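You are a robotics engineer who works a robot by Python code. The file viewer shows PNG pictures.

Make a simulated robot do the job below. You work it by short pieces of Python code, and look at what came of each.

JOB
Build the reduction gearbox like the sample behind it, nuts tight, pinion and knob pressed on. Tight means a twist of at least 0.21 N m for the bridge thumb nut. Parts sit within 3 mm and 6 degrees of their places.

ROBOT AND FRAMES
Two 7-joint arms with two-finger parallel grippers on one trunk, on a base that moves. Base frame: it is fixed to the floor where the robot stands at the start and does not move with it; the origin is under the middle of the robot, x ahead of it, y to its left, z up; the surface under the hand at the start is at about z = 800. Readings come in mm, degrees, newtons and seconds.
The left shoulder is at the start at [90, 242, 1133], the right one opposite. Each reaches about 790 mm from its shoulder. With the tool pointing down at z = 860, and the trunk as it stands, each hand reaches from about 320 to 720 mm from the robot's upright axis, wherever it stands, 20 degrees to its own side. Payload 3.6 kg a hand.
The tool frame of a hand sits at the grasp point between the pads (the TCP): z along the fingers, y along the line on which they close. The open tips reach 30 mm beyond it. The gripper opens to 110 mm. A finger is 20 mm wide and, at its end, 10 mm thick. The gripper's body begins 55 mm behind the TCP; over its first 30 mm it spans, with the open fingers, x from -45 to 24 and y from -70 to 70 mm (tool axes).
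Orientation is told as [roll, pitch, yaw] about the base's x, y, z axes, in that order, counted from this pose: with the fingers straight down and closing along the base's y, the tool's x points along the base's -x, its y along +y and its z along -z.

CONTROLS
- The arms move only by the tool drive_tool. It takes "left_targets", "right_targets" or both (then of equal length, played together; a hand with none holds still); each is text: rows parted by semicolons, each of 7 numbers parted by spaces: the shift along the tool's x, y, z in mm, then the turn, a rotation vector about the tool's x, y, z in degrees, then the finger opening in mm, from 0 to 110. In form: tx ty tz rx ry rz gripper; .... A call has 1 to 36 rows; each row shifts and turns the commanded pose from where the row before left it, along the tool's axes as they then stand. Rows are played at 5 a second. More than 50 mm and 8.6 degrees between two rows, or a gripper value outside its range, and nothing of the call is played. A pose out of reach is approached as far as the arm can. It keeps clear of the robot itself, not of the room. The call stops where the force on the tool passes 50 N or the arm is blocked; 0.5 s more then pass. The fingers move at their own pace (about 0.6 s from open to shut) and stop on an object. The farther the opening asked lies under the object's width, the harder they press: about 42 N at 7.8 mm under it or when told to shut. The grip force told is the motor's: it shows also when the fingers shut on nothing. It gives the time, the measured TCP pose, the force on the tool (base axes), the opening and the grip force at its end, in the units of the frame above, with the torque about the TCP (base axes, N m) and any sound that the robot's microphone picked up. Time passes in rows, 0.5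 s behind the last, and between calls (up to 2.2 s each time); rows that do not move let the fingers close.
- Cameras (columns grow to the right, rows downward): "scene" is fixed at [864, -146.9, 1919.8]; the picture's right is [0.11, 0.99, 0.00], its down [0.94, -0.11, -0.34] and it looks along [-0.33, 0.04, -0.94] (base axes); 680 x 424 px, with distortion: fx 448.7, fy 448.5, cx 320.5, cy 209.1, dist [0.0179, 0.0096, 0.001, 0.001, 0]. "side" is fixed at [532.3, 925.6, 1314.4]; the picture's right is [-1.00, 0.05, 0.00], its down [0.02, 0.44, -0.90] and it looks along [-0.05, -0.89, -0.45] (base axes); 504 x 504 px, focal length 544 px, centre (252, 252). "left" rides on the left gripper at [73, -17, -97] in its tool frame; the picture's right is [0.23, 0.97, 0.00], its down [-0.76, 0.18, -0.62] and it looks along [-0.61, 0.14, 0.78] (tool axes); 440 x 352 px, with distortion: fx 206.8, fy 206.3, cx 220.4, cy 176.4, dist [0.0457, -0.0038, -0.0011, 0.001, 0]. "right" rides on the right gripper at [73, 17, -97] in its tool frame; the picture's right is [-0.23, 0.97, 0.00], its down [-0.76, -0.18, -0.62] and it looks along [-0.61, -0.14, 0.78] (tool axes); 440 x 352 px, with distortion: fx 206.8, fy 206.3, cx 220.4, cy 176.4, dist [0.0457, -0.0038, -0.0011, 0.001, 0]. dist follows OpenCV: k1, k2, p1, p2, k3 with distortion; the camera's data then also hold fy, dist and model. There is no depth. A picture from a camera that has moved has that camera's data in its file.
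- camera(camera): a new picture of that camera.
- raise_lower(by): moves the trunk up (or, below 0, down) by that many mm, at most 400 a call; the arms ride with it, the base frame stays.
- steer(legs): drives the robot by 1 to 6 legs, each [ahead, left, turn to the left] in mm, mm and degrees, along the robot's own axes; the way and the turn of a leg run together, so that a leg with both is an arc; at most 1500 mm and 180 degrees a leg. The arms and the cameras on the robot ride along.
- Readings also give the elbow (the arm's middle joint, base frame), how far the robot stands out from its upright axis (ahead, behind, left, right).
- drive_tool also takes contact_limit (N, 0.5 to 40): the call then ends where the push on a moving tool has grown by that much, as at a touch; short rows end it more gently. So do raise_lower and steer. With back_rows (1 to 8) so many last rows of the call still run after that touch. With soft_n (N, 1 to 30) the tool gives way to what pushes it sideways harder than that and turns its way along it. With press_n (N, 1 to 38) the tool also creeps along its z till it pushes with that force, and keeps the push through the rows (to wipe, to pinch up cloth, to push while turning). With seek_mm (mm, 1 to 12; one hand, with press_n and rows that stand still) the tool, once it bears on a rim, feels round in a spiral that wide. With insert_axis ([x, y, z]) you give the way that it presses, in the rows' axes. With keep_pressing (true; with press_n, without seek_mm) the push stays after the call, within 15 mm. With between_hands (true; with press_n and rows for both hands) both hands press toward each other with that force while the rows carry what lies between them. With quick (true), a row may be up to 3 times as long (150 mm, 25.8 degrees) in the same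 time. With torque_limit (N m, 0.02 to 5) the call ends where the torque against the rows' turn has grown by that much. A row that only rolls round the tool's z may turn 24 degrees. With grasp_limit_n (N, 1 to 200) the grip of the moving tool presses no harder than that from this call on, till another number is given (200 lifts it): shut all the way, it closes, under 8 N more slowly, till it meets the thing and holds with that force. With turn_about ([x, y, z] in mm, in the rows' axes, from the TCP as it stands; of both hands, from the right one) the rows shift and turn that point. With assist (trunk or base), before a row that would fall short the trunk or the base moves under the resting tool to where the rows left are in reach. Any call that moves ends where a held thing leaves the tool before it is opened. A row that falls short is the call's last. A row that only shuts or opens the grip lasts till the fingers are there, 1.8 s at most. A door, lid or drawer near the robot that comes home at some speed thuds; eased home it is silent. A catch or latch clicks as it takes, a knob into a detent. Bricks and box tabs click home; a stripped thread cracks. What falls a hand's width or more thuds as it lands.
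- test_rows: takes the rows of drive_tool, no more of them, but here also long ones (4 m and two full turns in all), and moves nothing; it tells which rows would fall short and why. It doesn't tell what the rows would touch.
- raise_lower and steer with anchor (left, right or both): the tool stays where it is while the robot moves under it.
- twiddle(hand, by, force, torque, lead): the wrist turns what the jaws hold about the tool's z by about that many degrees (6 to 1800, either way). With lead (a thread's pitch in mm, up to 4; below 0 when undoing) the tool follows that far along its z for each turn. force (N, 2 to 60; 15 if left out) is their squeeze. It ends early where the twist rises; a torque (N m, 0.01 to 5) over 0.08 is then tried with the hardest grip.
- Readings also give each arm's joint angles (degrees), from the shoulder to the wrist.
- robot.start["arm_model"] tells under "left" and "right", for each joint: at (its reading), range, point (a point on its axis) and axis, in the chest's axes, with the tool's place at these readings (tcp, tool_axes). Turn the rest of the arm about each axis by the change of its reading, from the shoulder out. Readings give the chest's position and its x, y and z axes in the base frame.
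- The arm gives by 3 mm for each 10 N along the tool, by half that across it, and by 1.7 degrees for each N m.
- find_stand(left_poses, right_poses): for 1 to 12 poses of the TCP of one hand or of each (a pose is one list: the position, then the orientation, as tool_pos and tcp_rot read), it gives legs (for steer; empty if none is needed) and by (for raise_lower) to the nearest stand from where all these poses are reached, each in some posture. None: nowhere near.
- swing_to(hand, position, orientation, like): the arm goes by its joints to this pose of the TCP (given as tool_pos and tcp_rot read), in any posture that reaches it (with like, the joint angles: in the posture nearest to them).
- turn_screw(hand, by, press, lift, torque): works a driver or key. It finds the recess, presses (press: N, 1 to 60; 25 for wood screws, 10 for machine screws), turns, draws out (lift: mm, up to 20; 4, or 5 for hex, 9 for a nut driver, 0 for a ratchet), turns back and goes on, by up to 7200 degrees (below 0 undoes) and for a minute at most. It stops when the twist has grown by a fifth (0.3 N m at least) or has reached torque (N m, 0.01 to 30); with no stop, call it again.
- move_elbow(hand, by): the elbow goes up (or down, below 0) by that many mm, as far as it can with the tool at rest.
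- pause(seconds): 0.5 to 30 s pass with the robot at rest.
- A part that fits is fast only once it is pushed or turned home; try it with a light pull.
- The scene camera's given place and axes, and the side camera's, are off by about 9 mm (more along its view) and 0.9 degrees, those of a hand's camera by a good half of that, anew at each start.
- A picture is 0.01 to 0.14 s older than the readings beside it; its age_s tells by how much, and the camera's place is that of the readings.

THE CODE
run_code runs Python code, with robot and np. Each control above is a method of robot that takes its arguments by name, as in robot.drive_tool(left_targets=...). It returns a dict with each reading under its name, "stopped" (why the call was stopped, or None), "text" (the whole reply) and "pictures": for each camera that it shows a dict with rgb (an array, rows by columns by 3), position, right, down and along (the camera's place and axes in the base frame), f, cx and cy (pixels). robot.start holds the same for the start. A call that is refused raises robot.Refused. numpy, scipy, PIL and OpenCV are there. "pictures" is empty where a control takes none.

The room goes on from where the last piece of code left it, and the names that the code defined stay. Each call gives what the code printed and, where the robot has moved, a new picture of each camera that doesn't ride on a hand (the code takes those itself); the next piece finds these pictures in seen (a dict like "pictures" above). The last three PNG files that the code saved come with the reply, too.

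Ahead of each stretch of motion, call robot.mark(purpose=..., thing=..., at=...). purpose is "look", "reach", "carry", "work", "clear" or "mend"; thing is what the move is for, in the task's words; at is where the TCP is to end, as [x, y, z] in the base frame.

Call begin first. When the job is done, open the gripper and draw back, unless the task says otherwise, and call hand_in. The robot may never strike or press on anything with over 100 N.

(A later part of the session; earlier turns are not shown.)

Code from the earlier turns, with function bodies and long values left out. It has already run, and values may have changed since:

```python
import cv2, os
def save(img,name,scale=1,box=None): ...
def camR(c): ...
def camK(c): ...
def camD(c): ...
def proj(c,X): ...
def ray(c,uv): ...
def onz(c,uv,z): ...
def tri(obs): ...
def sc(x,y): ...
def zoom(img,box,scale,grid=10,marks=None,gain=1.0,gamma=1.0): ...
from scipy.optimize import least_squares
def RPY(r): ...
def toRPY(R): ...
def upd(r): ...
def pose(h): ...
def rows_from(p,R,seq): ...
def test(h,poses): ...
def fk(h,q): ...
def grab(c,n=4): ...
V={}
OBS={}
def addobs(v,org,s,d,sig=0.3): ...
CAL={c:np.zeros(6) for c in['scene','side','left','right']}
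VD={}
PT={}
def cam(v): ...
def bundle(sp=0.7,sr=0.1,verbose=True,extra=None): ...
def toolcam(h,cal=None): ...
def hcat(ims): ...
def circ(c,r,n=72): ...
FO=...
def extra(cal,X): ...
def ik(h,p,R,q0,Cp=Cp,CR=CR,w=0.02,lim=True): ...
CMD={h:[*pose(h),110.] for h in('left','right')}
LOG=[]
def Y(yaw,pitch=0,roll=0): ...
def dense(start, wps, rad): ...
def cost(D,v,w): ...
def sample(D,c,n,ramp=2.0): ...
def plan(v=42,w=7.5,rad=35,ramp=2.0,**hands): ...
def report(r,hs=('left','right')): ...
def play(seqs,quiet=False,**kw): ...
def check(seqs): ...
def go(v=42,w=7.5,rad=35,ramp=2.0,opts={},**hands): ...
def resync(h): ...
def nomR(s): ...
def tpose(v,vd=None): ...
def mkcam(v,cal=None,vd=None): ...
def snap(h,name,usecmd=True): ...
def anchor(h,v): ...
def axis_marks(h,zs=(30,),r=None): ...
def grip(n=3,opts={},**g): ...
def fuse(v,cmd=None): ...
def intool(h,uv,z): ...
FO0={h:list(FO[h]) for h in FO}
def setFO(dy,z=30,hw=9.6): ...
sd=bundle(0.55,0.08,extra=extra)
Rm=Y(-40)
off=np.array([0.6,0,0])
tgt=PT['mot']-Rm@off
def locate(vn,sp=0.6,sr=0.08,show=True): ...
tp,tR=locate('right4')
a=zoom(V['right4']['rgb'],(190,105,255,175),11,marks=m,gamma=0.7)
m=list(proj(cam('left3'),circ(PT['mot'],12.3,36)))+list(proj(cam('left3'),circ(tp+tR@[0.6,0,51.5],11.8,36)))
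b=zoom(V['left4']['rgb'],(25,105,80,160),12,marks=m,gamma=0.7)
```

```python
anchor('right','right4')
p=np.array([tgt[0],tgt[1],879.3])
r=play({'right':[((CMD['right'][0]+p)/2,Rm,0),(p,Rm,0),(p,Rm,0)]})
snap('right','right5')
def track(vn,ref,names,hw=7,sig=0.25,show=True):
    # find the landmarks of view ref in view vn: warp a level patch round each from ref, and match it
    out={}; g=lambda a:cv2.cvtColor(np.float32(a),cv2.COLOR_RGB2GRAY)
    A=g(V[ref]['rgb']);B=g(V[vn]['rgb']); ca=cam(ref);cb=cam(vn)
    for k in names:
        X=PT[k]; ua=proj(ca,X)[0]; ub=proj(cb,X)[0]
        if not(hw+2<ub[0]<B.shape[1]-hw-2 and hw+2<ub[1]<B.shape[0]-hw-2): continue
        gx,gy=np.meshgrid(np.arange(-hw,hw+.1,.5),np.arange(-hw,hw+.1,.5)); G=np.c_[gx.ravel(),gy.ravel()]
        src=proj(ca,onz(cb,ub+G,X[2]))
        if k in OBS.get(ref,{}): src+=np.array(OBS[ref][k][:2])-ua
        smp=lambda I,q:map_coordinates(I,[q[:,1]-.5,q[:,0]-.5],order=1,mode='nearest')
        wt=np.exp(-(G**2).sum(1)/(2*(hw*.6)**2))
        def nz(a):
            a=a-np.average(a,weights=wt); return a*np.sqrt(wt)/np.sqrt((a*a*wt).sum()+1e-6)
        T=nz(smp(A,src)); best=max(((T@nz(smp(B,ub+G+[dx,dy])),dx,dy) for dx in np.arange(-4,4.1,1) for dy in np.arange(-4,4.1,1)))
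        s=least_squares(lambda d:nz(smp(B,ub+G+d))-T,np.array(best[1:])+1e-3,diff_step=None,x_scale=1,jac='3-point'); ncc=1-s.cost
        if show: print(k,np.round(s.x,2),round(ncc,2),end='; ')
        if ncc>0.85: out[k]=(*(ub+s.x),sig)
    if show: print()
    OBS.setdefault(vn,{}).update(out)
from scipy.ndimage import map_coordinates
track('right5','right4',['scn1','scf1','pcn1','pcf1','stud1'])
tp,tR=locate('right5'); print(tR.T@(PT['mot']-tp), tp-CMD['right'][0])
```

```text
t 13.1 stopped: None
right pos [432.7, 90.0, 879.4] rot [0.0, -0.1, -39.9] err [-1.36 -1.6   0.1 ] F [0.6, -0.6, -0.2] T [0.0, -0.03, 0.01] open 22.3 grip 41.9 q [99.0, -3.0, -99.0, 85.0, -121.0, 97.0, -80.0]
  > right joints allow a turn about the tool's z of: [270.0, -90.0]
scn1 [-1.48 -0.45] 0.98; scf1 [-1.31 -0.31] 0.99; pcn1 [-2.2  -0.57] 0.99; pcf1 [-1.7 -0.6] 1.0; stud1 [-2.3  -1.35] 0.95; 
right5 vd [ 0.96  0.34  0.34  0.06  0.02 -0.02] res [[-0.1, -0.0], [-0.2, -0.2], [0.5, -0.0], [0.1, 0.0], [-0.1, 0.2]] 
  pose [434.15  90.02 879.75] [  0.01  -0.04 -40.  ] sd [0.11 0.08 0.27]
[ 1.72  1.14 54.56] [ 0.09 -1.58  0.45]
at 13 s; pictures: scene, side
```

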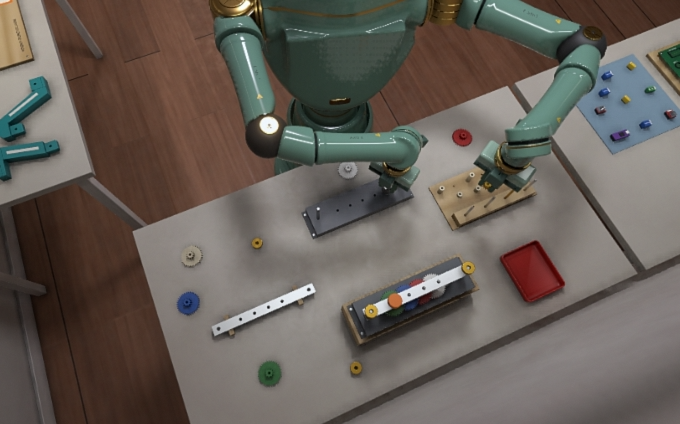

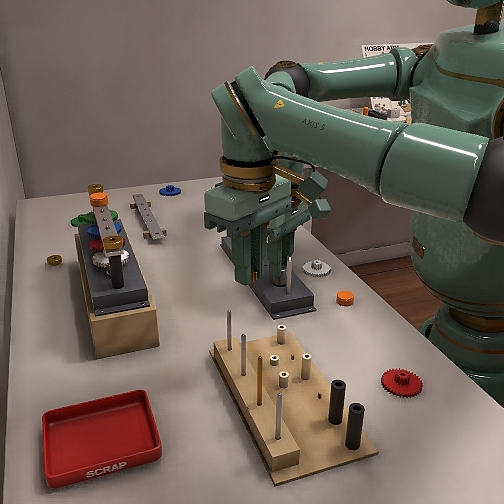

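```python
r=upd(robot.pause(seconds=1.0)); report(r,['right'])
snap('right','right6')
track('right6','right4',['scn1','scf1','pcn1','pcf1','stud1'])
tp,tR=locate('right6'); print(tR.T@(PT['mot']-tp), tp-CMD['right'][0])
for c,r in LOG[-3:]+[(CMD,r)]:
    print(r['right_joint angles'],r['chest position'],r['robot x, y, heading'],r['right_elbow'])
```

```text
t 14.1 stopped: None
right pos [432.7, 90.1, 879.4] rot [0.0, -0.1, -39.9] err [-1.36 -1.5   0.1 ] F [-0.1, 0.1, -0.4] T [0.01, 0.01, 0.0] open 22.3 grip 42.0 q [99.0, -3.0, -99.0, 85.0, -121.0, 97.0, -80.0]
scn1 [-1.42 -0.43] 0.98; scf1 [-1.18 -0.36] 0.99; pcn1 [-2.09 -0.54] 0.99; pcf1 [-1.66 -0.64] 1.0; stud1 [-2.23 -1.41] 0.92; 
right6 vd [ 0.92  0.31  0.39  0.06  0.02 -0.03] res [[-0.1, -0.1], [-0.3, -0.1], [0.5, -0.1], [0.1, 0.0], [-0.1, 0.2]] 
  pose [434.12  90.05 879.79] [  0.01  -0.03 -40.01] sd [0.11 0.08 0.27]
[ 1.67  1.14 54.61] [ 0.05 -1.55  0.49]
[100.3, -4.2, -98.0, 84.9, -120.4, 98.5, -81.0] [71.8, -0.1, 1136.2] [-0.2, -2.3, 0.1] [397.6, -189.8, 1121.4]
[99.0, -3.3, -99.0, 85.3, -121.1, 97.2, -80.6] [71.8, -0.1, 1136.2] [-0.2, -2.3, 0.1] [398.9, -197.7, 1114.6]
[99.1, -3.4, -98.9, 85.4, -121.1, 97.2, -80.5] [71.8, -0.1, 1136.2] [-0.2, -2.3, 0.1] [398.9, -197.7, 1114.6]
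[99.1, -3.4, -98.9, 85.4, -121.1, 97.2, -80.5] [71.8, -0.1, 1136.2] [-0.2, -2.3, 0.1] [398.9, -197.7, 1114.6]
at 14 s; pictures: scene, side
```

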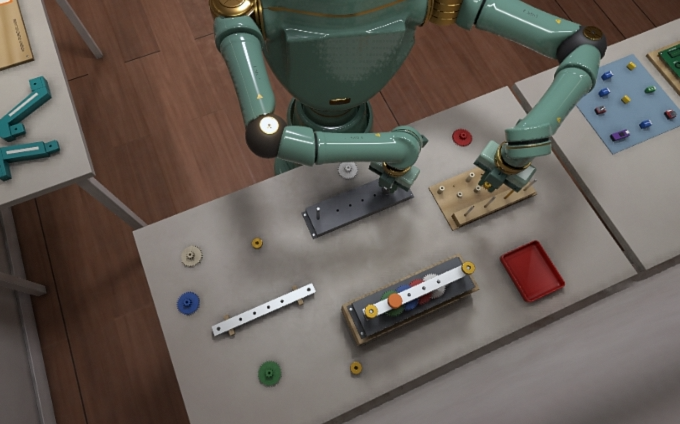

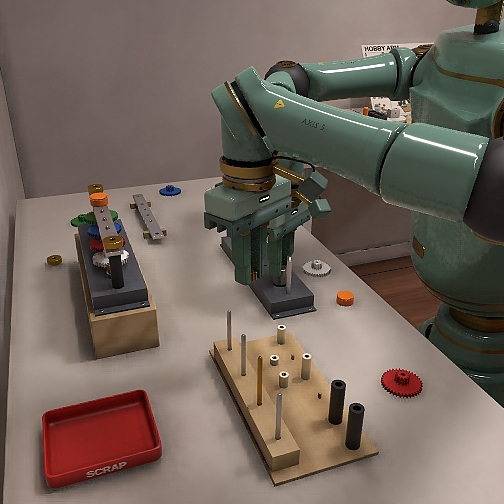

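```python
anchor('right','right6')
p=np.array([tgt[0],tgt[1],879.3])
r=play({'right':[((CMD['right'][0]+p)/2,Rm,0),(p,Rm,0)]})
snap('right','right7')
track('right7','right4',['scn1','scf1','pcn1','pcf1','stud1'])
tp,tR=locate('right7'); print(tR.T@(PT['mot']-tp), tp-CMD['right'][0])
```

```text
t 14.6 stopped: None
right pos [433.8, 91.3, 879.6] rot [0.0, -0.1, -39.9] err [-0.26 -0.3   0.3 ] F [-0.6, 0.1, -0.7] T [0.01, -0.01, -0.03] open 22.3 grip 41.6 q [99.0, -4.0, -99.0, 85.0, -121.0, 97.0, -80.0]
  > right joints allow a turn about the tool's z of: [270.0, -90.0]
scn1 [-1.06  0.03] 0.98; scf1 [-0.73 -0.23] 0.98; pcn1 [-1.87 -0.17] 0.99; pcf1 [-1.19 -0.31] 0.99; stud1 [-1.53 -0.5 ] 0.92; 
right7 vd [ 0.61  0.3   0.03  0.04  0.   -0.05] res [[-0.1, -0.2], [-0.3, 0.0], [0.6, -0.0], [0.1, 0.1], [-0.1, 0.1]] 
  pose [433.88  91.33 878.98] [ -0.04  -0.   -40.02] sd [0.11 0.09 0.27]
[ 0.63  0.36 53.8 ] [-0.18 -0.27 -0.32]
at 15 s; pictures: scene, side
```

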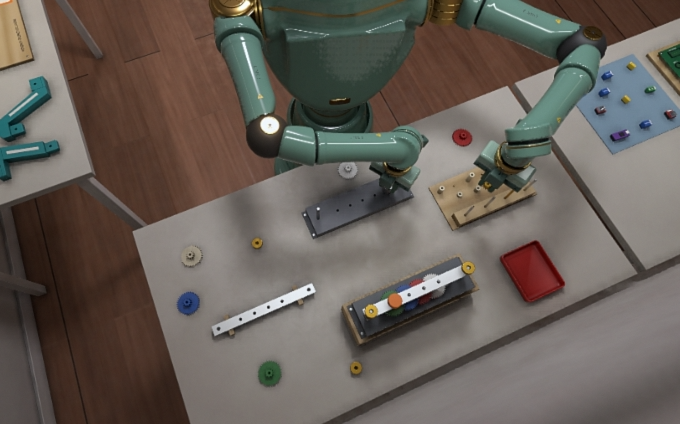

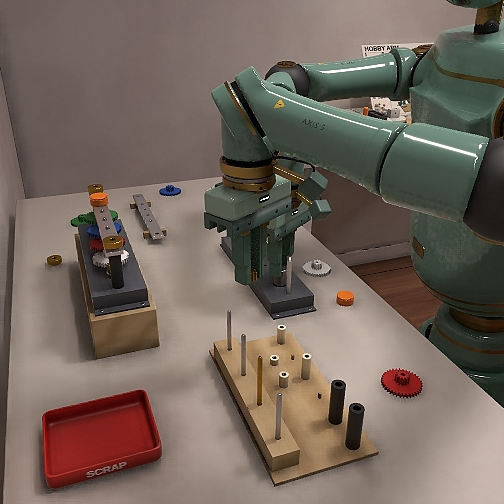

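```python
anchor('right','right7')
p=CMD['right'][0].copy(); p[:2]=tgt[:2]
r=play({'right':[(p-[0,0,d],Rm,0) for d in(2,5,9,13,17,20,22,23.5)]},contact_limit=10)
snap('right','right8')
zoom(V['right8']['rgb'],(170,60,310,200),7,gamma=0.8).save('a.png')
```

```text
t 16.4 stopped: None
right pos [434.3, 91.1, 855.5] rot [-0.1, 0.0, -39.9] err [ 0.24 -0.5   0.02] F [-1.1, -1.2, 3.3] T [-0.06, 0.06, 0.01] open 22.3 grip 41.4 q [96.0, -4.0, -100.0, 83.0, -122.0, 95.0, -80.0]
  > right joints allow a turn about the tool's z of: [270.0, -90.0]
at 16 s; pictures: scene, side, a.png
```

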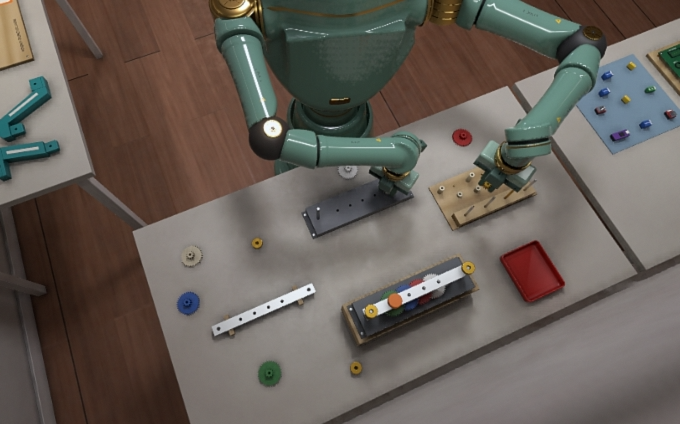

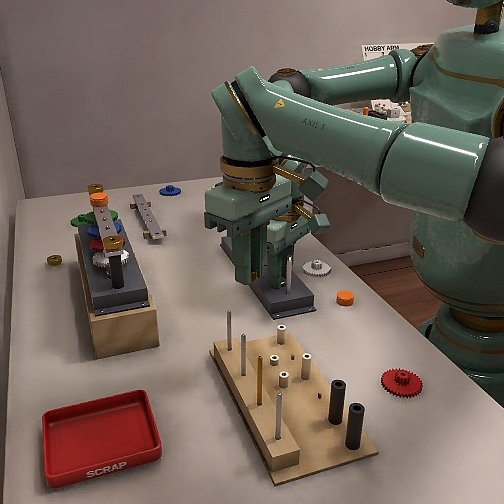

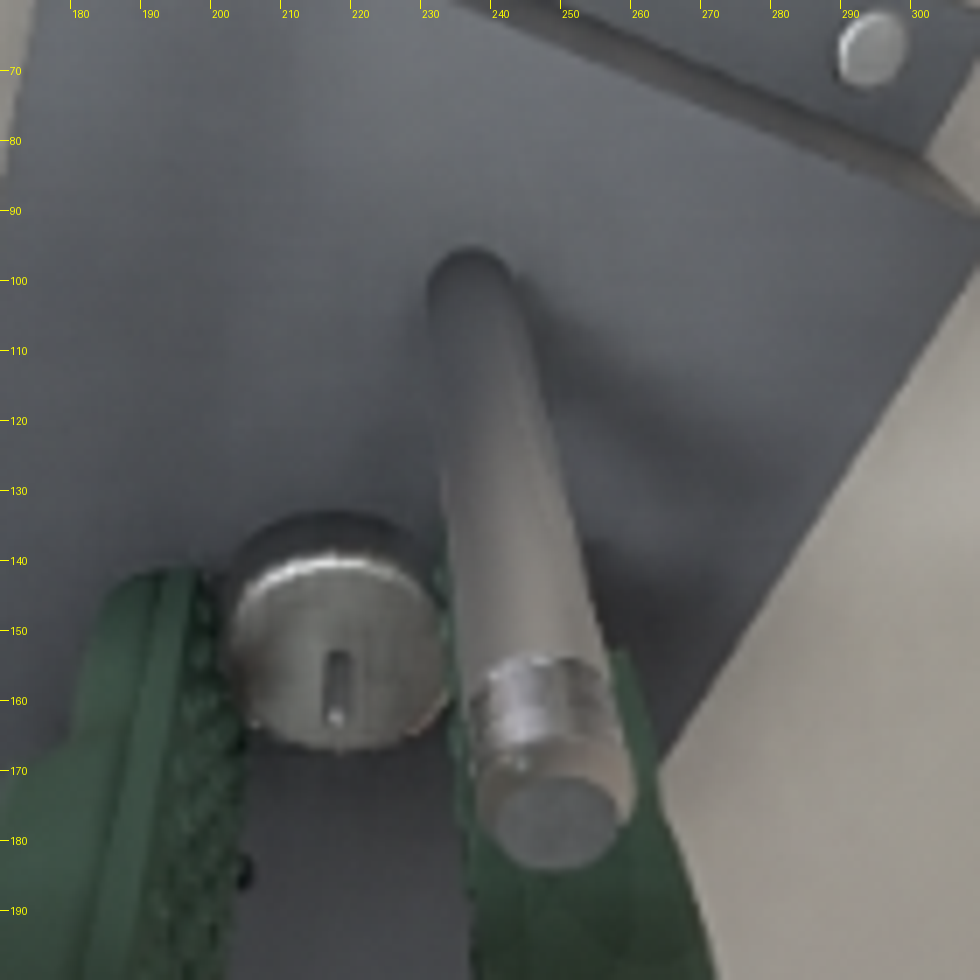

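```python
robot.mark(purpose='clear',thing='motor',at=[470,-300,975])
r=grip(n=1,right=32)
p=CMD['right'][0]
r=go(right=[([p[0],p[1],950],None,None),([450,-120,975],None,None),([470,-300,975],None,50)],ramp=2.5)
snap('left','left5')
robot.mark(purpose='carry',thing='pinion',at=[*PT['mot'][:2],885])
r=go(left=[([*PT['mot'][:2],965],None,None),([*PT['mot'][:2],884],None,None)],ramp=3.5,rad=35,v=35)
snap('left','left6')
zoom(V['left6']['rgb'],(130,0,320,200),6,gamma=0.8,marks=proj(cam('left6'),list(PT.values()))).save('a.png')
zoom(V['left5']['rgb'],(0,50,130,200),6,gamma=0.8,marks=proj(cam('left3'),list(PT.values()))).save('b.png')
```

```text
t 17.0 stopped: None
right pos [434.8, 91.3, 855.3] rot [0.0, -0.1, -39.9] err [ 0.74 -0.3  -0.18] F [-0.7, -1.8, 2.8] T [0.03, -0.03, -0.01] open 32.3 grip 0.0 q [97.0, -4.0, -101.0, 83.0, -122.0, 95.0, -80.0]
  > right joints allow a turn about the tool's z of: [270.0, -90.0]
t 20.2 stopped: None
right pos [468.4, -300.4, 976.9] rot [0.0, 0.0, -39.7] err [-1.6 -0.4  1.9] F [0.0, -0.1, -0.6] T [0.02, 0.02, -0.01] open 49.6 grip 0.2 q [117.0, 61.0, -104.0, 112.0, -116.0, 106.0, -124.0]
  > right joints allow a turn about the tool's z of: [320.0, -50.0]
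t 22.9 stopped: None
left pos [432.6, 91.3, 885.7] rot [-0.1, 0.2, -45.0] err [-1.   -0.69  1.7 ] F [-1.4, 0.4, -0.3] T [0.02, -0.05, 0.0] open 15.8 grip 42.3 q [96.0, 30.0, -94.0, 114.0, 116.0, -104.0, 71.0]
  > left joints allow a turn about the tool's z of: [270.0, -110.0]
at 23 s; pictures: scene, side, a.png, b.png
```

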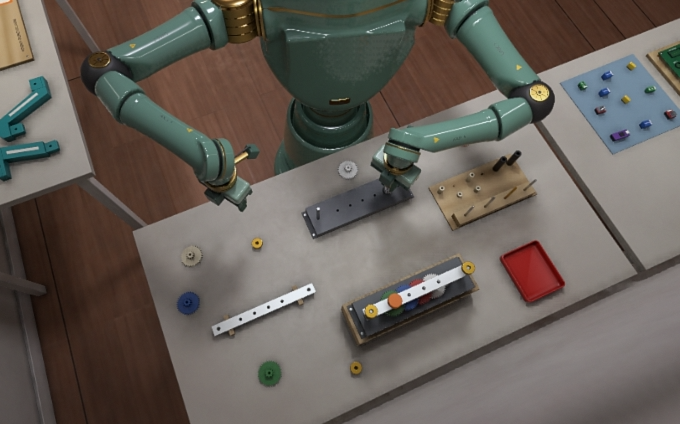

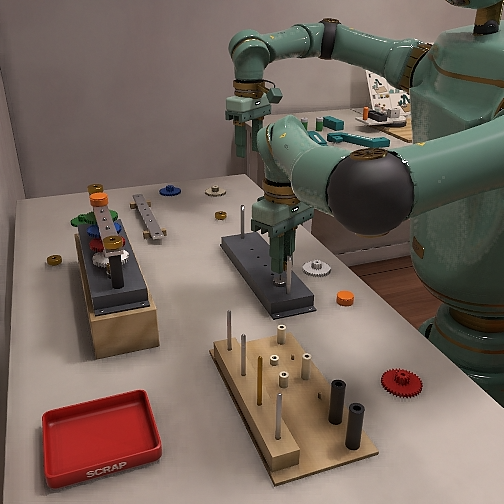

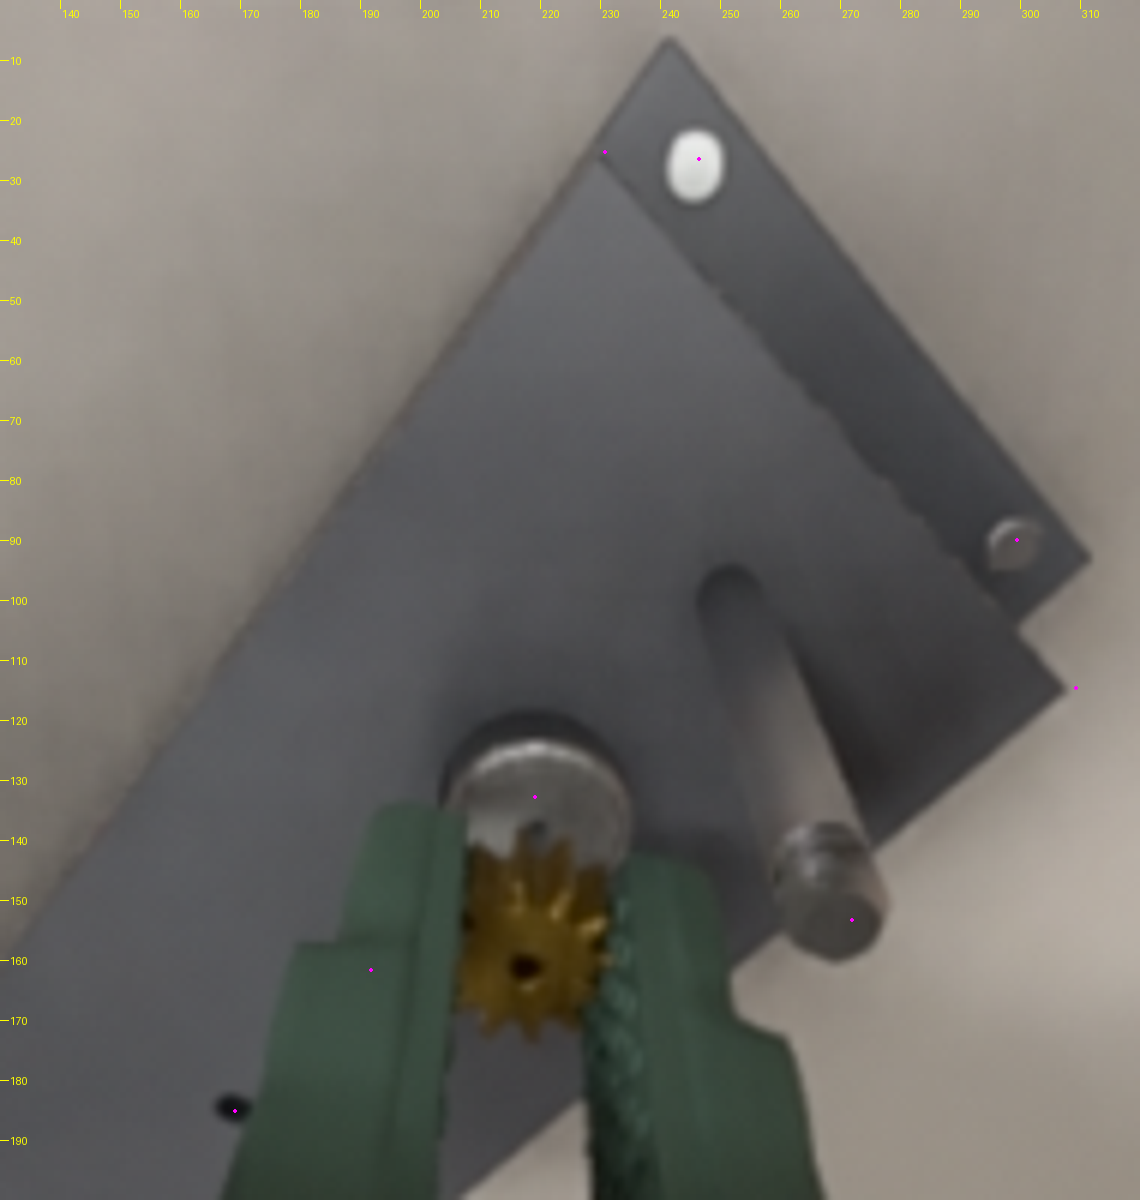

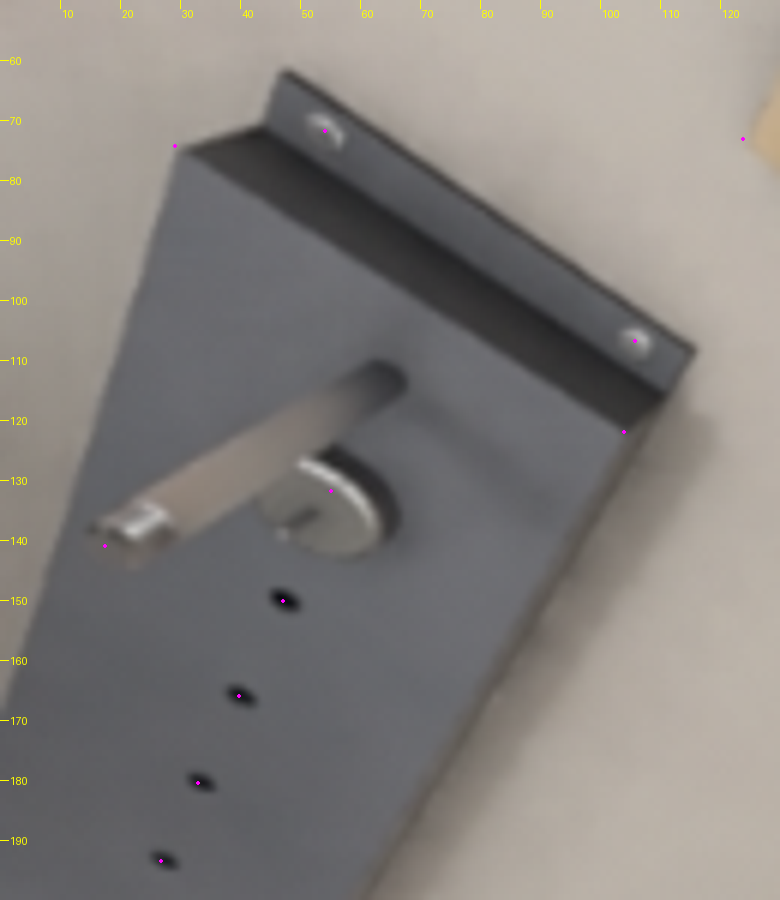

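```python
def gray(a): return cv2.cvtColor(np.float32(a),cv2.COLOR_RGB2GRAY)
def blob(vn,X,r,c=None,sign=-1):
    # centroid of a dark round spot of radius r (mm) on a level face at X
    c=c or cam(vn); I=gray(V[vn]['rgb']); X=np.array(X,float)
    g=np.arange(-1.7*r,1.7*r,r/12); gx,gy=np.meshgrid(g,g); rr=np.hypot(gx,gy).ravel(); G=np.c_[gx.ravel(),gy.ravel(),0*gx.ravel()]
    for it in range(6):
        q=proj(c,X+G); a=sign*map_coordinates(I,[q[:,1]-.5,q[:,0]-.5],order=1,mode='nearest')
        bg=np.median(a[(rr>1.4*r)&(rr<1.7*r)]); pk=np.percentile(a[rr<1.4*r],97); w=np.clip((a-bg)/(pk-bg+1e-6)-0.25,0,0.55)*(rr<1.5*r)
        X=X+(G*w[:,None]).sum(0)/(w.sum()+1e-9)
    return proj(c,X)[0],X,pk-bg
def addblob(vn,k,r=2.7,sig=0.15):
    uv,X,con=blob(vn,PT[k],r); OBS.setdefault(vn,{})[k]=(*uv,sig); print(vn,k,uv,X-PT[k],round(con))
V['left3']['rgb_old']=V['left3']['rgb']; V['left3']['rgb']=V['left5']['rgb']
for k in('h1','h2','h3','h4'):
    for vn in('left3','left0','right0'): addblob(vn,k)
addobs('left6',(130,0),6,dict(scn1=(695,165),scf1=(1014,543),pcn1=(597,157),pcf1=(1067,690),stud1=(836,924)))
addblob('left6','h3')
addobs('left6',(130,0),6,dict(mbase=(536,835)),0.5); addobs('left3',(0,50),6,dict(mbase=(311,517),mtip=(284,534)),0.4)
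addobs('right8',(170,60),7,dict(scf1=(872,50),stud1=(555,823)))
sd=bundle(0.55,0.08,extra=extra)
for k in ['h1','h2','h3','h4','mot','mbase','mtip','stud0','stud1']: print(k,PT[k],sd[k])
tp,tR=tpose('left6'); print(tp,toRPY(tR),tR.T@(PT['mot']-tp),tR.T@(PT['mbase']-tp))
tp2,tR2=tpose('left2'); print(tR2.T@(PT['pinion']-tp2))
c=toolcam('left'); ctr=intool('left',(130+524/6,966/6),19.2); print(ctr)
m=list(proj(c,circ(ctr,10.5,48)))+list(proj(c,circ(ctr+[0,0,11.5],10.5,48)))+list(proj(c,circ(ctr,1.6,8)))
a=zoom(V['left3']['rgb'],(195,128,240,183),14,marks=m,gamma=0.7)
m=list(proj(cam('left6'),circ(PT['mot']+[0,0,7],11.8,48)))+list(proj(cam('left6'),circ(PT['mot'],12.3,48)))+list(proj(cam('left6'),circ(PT['mot']+[0,0,8],1.5,8)))
b=zoom(V['left6']['rgb'],(195,110,245,165),14,marks=m,gamma=0.7)
hcat([a,b]).save('a.png')
```

```text
left3 h1 [ 27.51 193.4 ] [0.3  1.21 0.  ] 44
left0 h1 [86.74 51.21] [-0.02  0.23  0.  ] 57
right0 h1 [306.57  71.11] [0.27 0.29 0.  ] 66
left3 h2 [ 33.61 180.41] [0.28 0.88 0.  ] 48
left0 h2 [110.94  50.24] [0.12 0.12 0.  ] 58
right0 h2 [329.73  57.99] [0.12 0.18 0.  ] 66
left3 h3 [ 40.2  166.04] [0.29 0.55 0.  ] 53
left0 h3 [134.98  48.93] [0.1  0.01 0.  ] 59
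right0 h3 [354.88  43.73] [0.21 0.03 0.  ] 70
left3 h4 [ 47.51 150.09] [0.22 0.45 0.  ] 64
left0 h4 [159.13  47.65] [0.08 0.23 0.  ] 55
right0 h4 [382.37  28.16] [ 0.24 -0.02  0.  ] 68
left6 h3 [169.19 184.85] [-0.19  0.26  0.  ] 49
scene [ 0.81  2.53 13.1  -0.24 -0.43 -0.04] +- [2.85 2.67 1.48 0.15 0.13 0.06]
side [ 3.35 -7.42 -7.42  0.36 -0.44  0.12] +- [1.25 1.21 1.63 0.08 0.07 0.09]
left [-1.52  1.89  8.35 -0.06 -0.11  0.24] +- [0.26 0.24 0.29 0.09 0.08 0.07]
right [ 1.01  1.53  1.38  0.26 -0.05  0.04] +- [0.31 0.26 0.32 0.11 0.09 0.07]
left0 rms 0.16 [-0.48  0.    0.43  0.07 -0.    0.  ] []
right0 rms 0.10 [ 0.03 -0.26  0.12 -0.04 -0.06  0.03] []
side0 rms 0.19  []
scene0 rms 0.13  []
right1 rms 0.06 [-0.16  0.36 -0.19  0.01  0.01  0.01] []
left1 rms 0.48 [-0.28 -0.43 -0.46 -0.05  0.01  0.02] [('s2b', [-0.1, -1.0])]
left2 rms 0.11 [-0.72  0.31 -0.32  0.    0.01 -0.  ] []
right2 rms 0.07 [ 0.01 -0.26  0.14 -0.   -0.    0.  ] []
right3 rms 0.12 [ 0.11 -0.48 -0.02 -0.02  0.    0.02] []
left3 rms 0.23 [-0.01 -0.1  -0.51  0.04  0.03 -0.01] [('pcn1', [-0.3, -0.8])]
right4 rms 0.09 [ 0.58  0.04  0.11  0.01 -0.03 -0.03] []
right5 rms 0.06 [0.56 0.04 0.28 0.04 0.   0.  ] []
right6 rms 0.05 [ 0.52  0.01  0.32  0.03  0.01 -0.01] []
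right7 rms 0.07 [ 0.21 -0.   -0.06  0.02 -0.01 -0.03] []
left6 rms 0.16 [-0.38  0.48  0.5  -0.08  0.    0.01] []
right8 rms 0.06 [-0.04  0.32 -0.4  -0.03  0.   -0.  ] []
h1 [475.54 -45.98 825.13] [0.32 0.31 0.43]
h2 [465.12 -11.47 825.13] [0.3  0.29 0.43]
h3 [454.62  22.93 825.13] [0.28 0.27 0.43]
h4 [444.25  57.26 825.13] [0.28 0.27 0.43]
mot [433.35  91.8  825.13] [0.4  0.42 0.43]
mbase [434.52  91.71 833.85] [0.4  0.54 0.85]
mtip [434.    62.64 815.07] [  2.82 145.69 136.99]
stud0 [491.52 -99.56 897.37] [0.47 0.47 0.44]
stud1 [423.4  125.11 897.37] [0.26 0.24 0.44]
[431.8   92.58 886.11] [ -0.22   0.18 -44.93] [-1.84  0.77 60.97] [-2.69  1.5  52.25]
[ 0.21 -0.05 19.  ]
[-0.27 -0.18 19.2 ]
at 23 s; pictures: a.png
```

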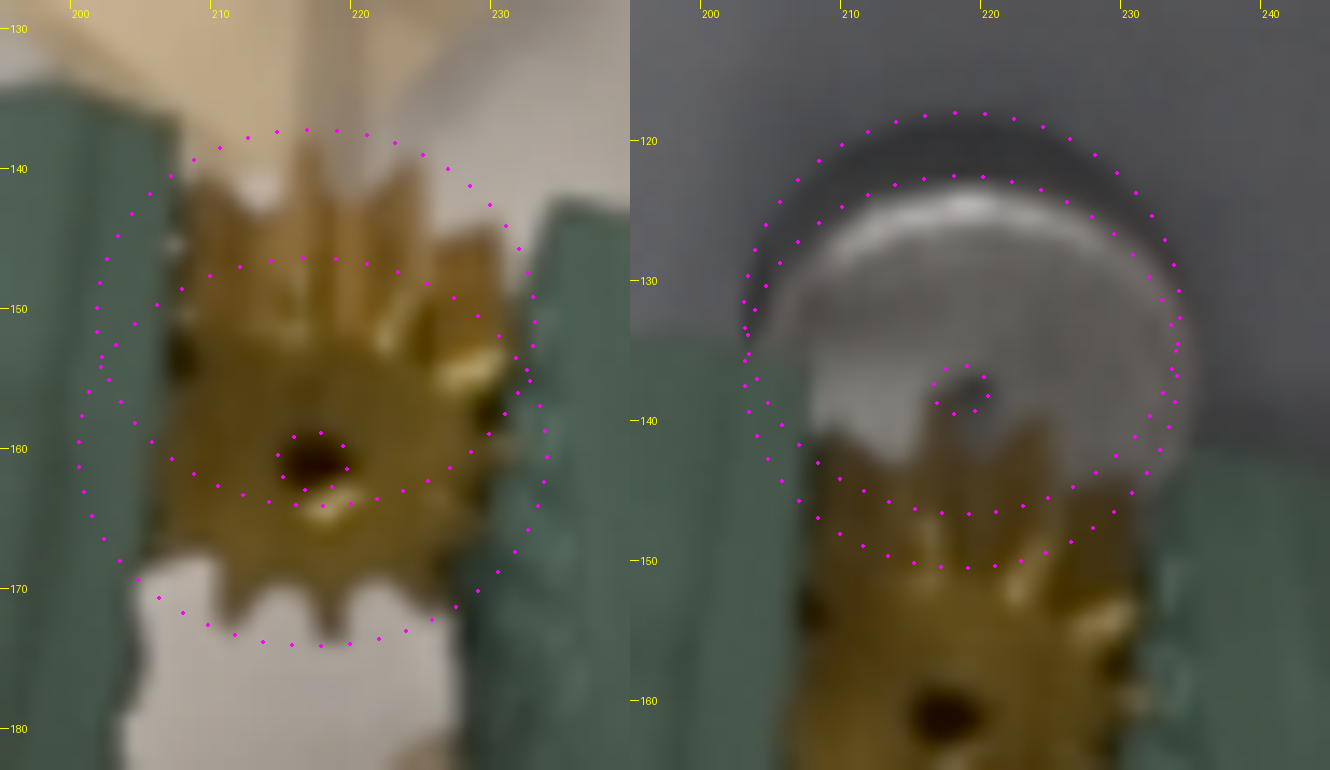

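```python
del OBS['left3']['mtip']; del PT['mtip']
MOT=np.array([434.0,91.7,825.1])
anchor('left','left6'); Rp=Y(-45)
tgt=MOT-Rp@np.array([-0.15,-0.15,0])
robot.mark(purpose='carry',thing='pinion',at=[tgt[0],tgt[1],875])
r=go(v=5,ramp=1.5,left=[([tgt[0],tgt[1],875.5],Rp,None)])
snap('left','left7')
track('left7','left6',['scn1','scf1','pcf1','stud1']); addblob('left7','h3')
tp,tR=locate('left7'); print(tR.T@(MOT-tp), tp-CMD['left'][0])
zoom(V['left7']['rgb'],(130,0,320,200),6,gamma=0.8,marks=proj(cam('left7'),list(PT.values()))).save('a.png')
```

```text
t 24.1 stopped: None
left pos [434.7, 90.6, 874.8] rot [0.1, 0.0, -45.0] err [ 0.7  -1.31 -0.7 ] F [-0.6, 0.2, -1.1] T [-0.02, 0.03, -0.01] open 15.8 grip 42.1 q [94.0, 30.0, -94.0, 113.0, 113.0, -103.0, 71.0]
  > left joints allow a turn about the tool's z of: [270.0, -110.0]
scn1 [ 0.06 -0.27] 0.99; scf1 [ 0.18 -0.53] 0.9; pcf1 [-0.39 -0.46] 1.0; stud1 [-0.49 -0.22] 0.98; 
left7 h3 [165.9  189.62] [-0.52  0.64  0.  ] 49
left7 vd [ 0.02  0.04  0.47 -0.11 -0.06 -0.  ] res [[-0.1, -0.0], [-0.2, 0.2], [0.2, 0.1], [0.1, -0.3], [-0.0, 0.1]] 
  pose [434.49  91.19 875.35] [ -0.01  -0.11 -44.94] sd [0.11 0.07 0.16]
[ 0.81  0.02 50.25] [ 0.49 -0.73 -0.15]
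at 24 s; pictures: scene, side, a.png
```

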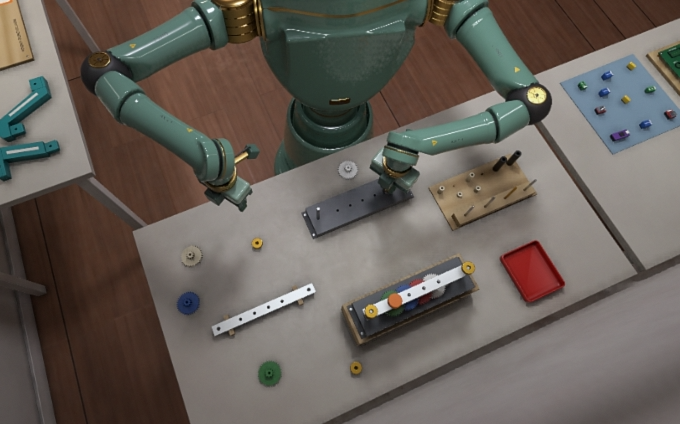

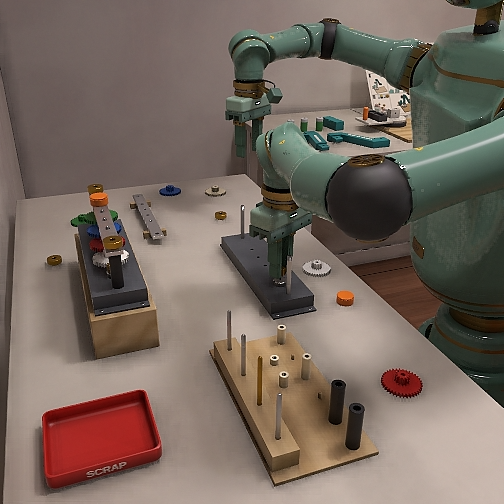

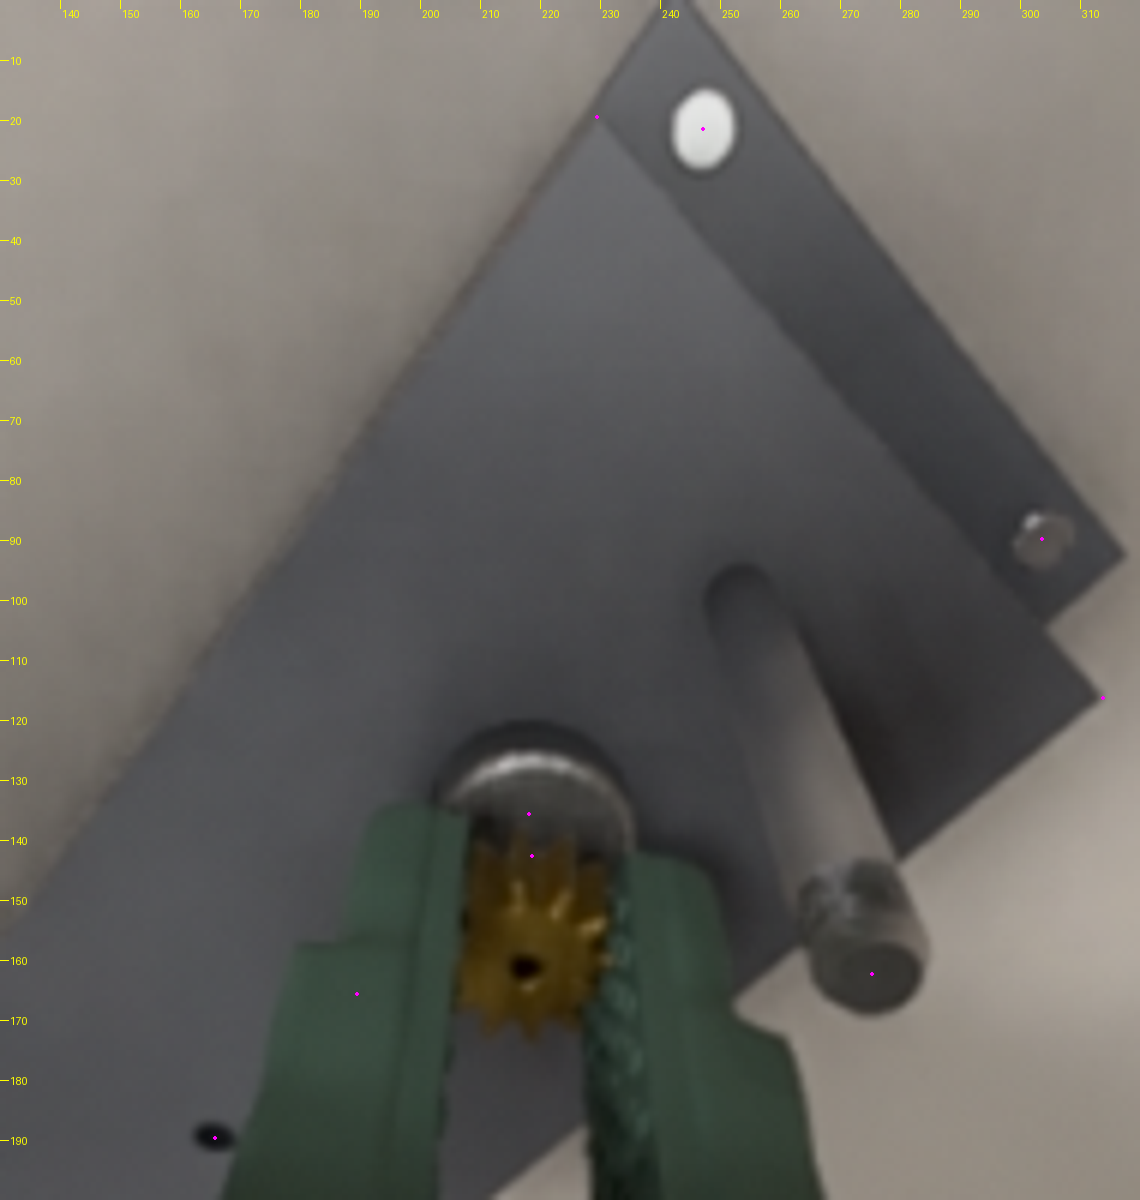

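```python
anchor('left','left7')
robot.mark(purpose='work',thing='pinion',at=[tgt[0],tgt[1],864.5])
p=np.array([tgt[0],tgt[1],875.0])
r=play({'left':[(p-[0,0,d],Rp,0) for d in(0,0.5,1.5,2.5,3.5,4.5,5.5,6.5)]},contact_limit=7)
snap('left','left8')
track('left8','left7',['scn1','scf1','pcf1','stud1']); addblob('left8','h3')
tp,tR=locate('left8'); print(tR.T@(MOT-tp), tp-CMD['left'][0])
zoom(V['left8']['rgb'],(190,110,250,185),12,gamma=0.8).save('a.png')
```

```text
t 26.1 stopped: None
left pos [434.9, 91.9, 867.9] rot [0.1, 0.0, -45.0] err [ 0.9  -0.01 -0.6 ] F [-1.2, 0.3, 0.1] T [-0.02, 0.06, -0.02] open 15.8 grip 42.3 q [93.0, 30.0, -94.0, 113.0, 112.0, -102.0, 70.0]
  > left joints allow a turn about the tool's z of: [270.0, -110.0]
scn1 [0.82 1.82] 1.0; scf1 [1.64 0.76] 0.86; pcf1 [-0.03  0.92] 1.0; stud1 [0.07 1.63] 0.98; 
left8 h3 [162.84 195.45] [0.29 0.49 0.  ] 56
left8 vd [-0.85  0.15  0.35 -0.15 -0.02  0.04] res [[-0.1, -0.3], [-1.3, 0.2], [0.2, 0.1], [0.1, -0.2], [0.0, 0.2]] 
  pose [434.48  92.74 868.56] [ -0.    -0.11 -44.93] sd [0.11 0.07 0.16]
[-0.31 -1.07 43.46] [0.48 0.83 0.06]
at 26 s; pictures: scene, side, a.png
```

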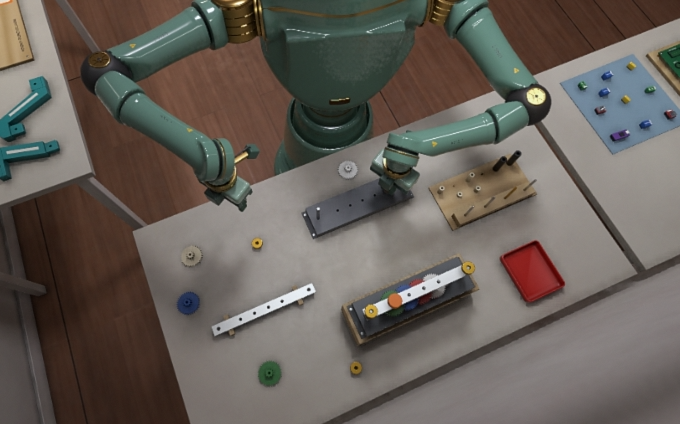

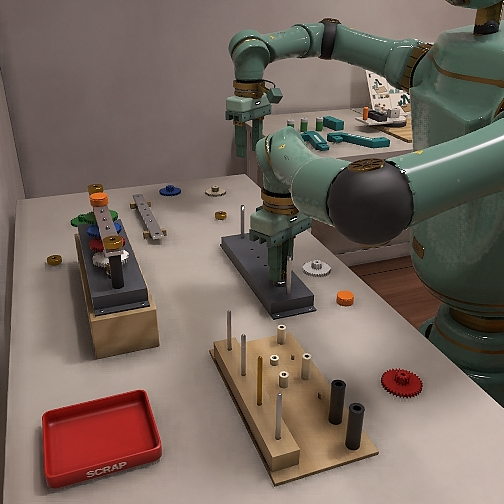

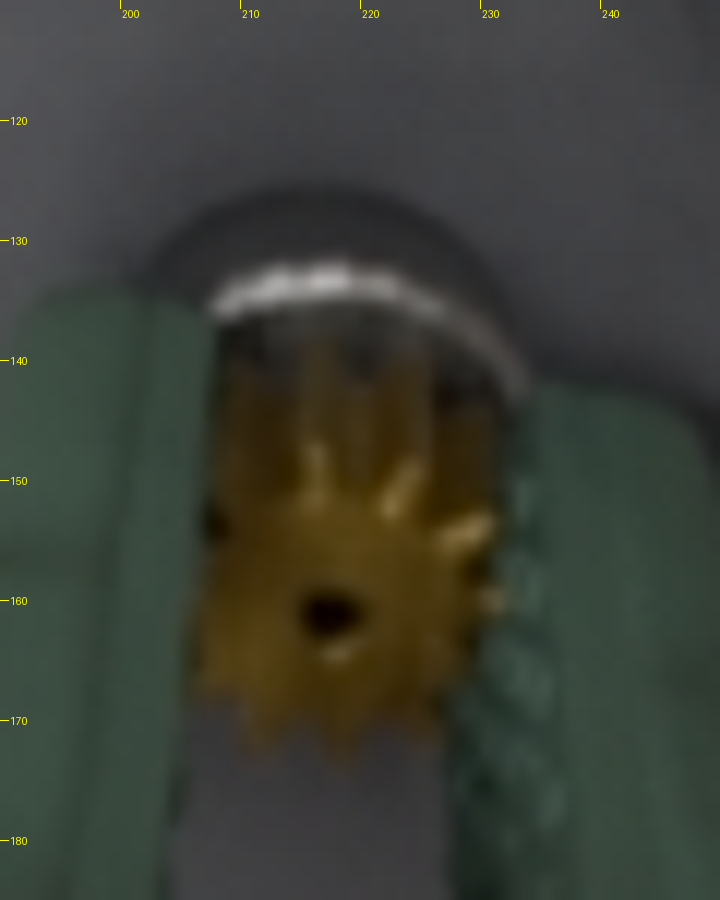

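```python
p=CMD['left'][0]+np.array([-0.4,-0.5,0])
r=play({'left':[(p-[0,0,d],Rp,0) for d in(1,2,3,4,5)]},contact_limit=15)
snap('left','left9')
track('left9','left8',['scn1','pcf1','stud1']); addblob('left9','h3')
tp,tR=locate('left9'); print(tR.T@(MOT-tp), tp-CMD['left'][0])
zoom(V['left9']['rgb'],(190,110,250,185),12,gamma=0.8).save('a.png')
```

```text
t 27.4 stopped: None
left pos [433.9, 92.0, 863.5] rot [0.2, -0.1, -45.0] err [0.3  0.59 0.  ] F [1.3, 0.6, 2.7] T [0.04, -0.01, 0.01] open 15.8 grip 41.8 q [93.0, 30.0, -95.0, 113.0, 111.0, -102.0, 70.0]
  > left joints allow a turn about the tool's z of: [270.0, -110.0]
  > heard: snap
scn1 [0.04 0.84] 1.0; pcf1 [-0.88 -0.15] 1.0; stud1 [-0.84 -0.54] 0.99; 
left9 h3 [164.  199.2] [-0.04  1.2   0.  ] 48
left9 vd [-0.61  0.16  1.15 -0.08 -0.04 -0.08] res [[-0.1, 0.2], [0.3, 0.1], [0.1, -0.2], [-0.3, 0.0]] 
  pose [433.41  91.65 864.44] [  0.06  -0.17 -45.04] sd [0.11 0.06 0.15]
[-0.26  0.41 39.34] [-0.19  0.24  0.94]
at 27 s; pictures: scene, side, a.png
```

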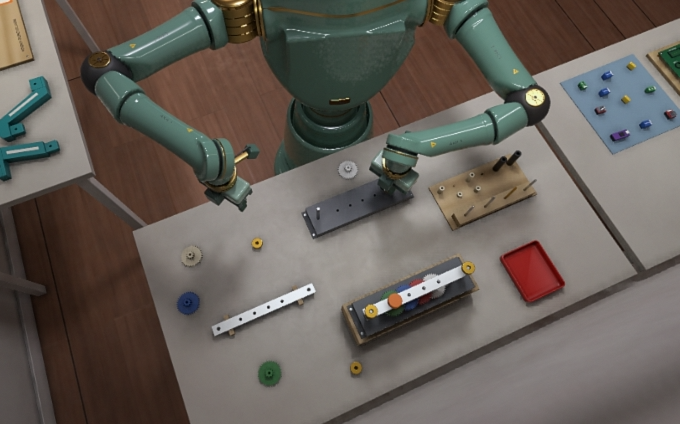

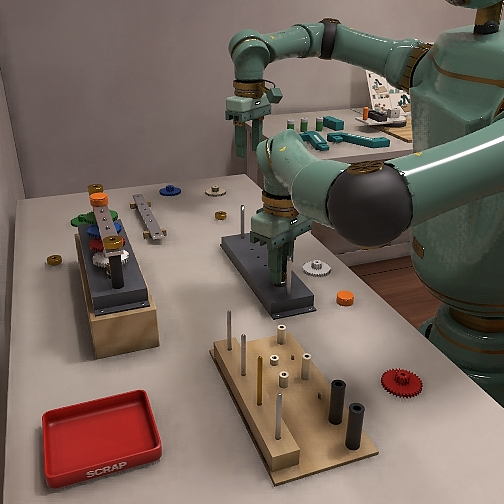

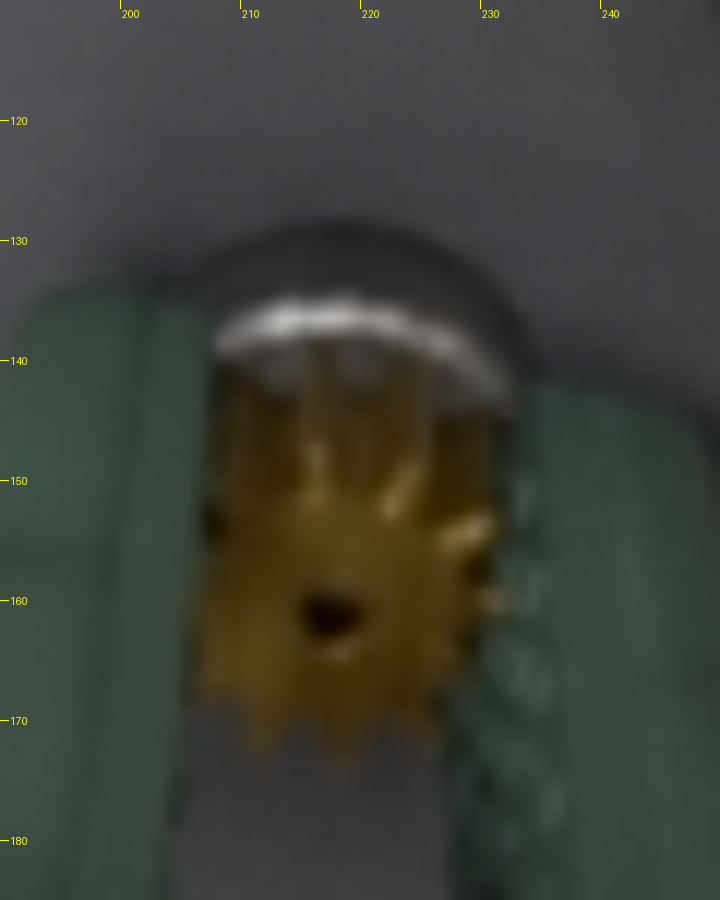

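```python
anchor('left','left9'); Rp=Y(-45)
robot.mark(purpose='clear',thing='pinion',at=[434,92,945])
r=grip(n=1,left=27,opts=dict(quiet=True))
robot.mark(purpose='reach',thing='steel shaft',at=[*PT['s1t'][:2],896])
p=CMD['left'][0]; q=PT['s1t']
r=go(left=[([p[0],p[1],955],Rp,None),([q[0],q[1],955],None,24),([q[0],q[1],896],None,None)],ramp=3,rad=28,v=38)
snap('left','L10')
tp,tR=tpose('L10'); print(tR.T@(PT['s1t']-tp),tR.T@(PT['s1b']-tp))
zoom(V['L10']['rgb'],(100,0,340,230),4,20,gamma=0.8,marks=proj(cam('L10'),list(PT.values()))).save('a.png')
```

```text
t 30.9 stopped: None
left pos [527.7, 279.9, 894.3] rot [-0.4, 0.3, -45.3] err [ 0.8  -1.37 -1.7 ] F [-0.7, 0.3, 0.4] T [0.05, -0.01, -0.01] open 24.0 grip 0.1 q [93.0, 51.0, -86.0, 97.0, 118.0, -106.0, 34.0]
  > left joints allow a turn about the tool's z of: [230.0, -140.0]
[1.66 0.05 0.61] [ 1.26  1.44 65.61]
at 31 s; pictures: scene, side, a.png
```

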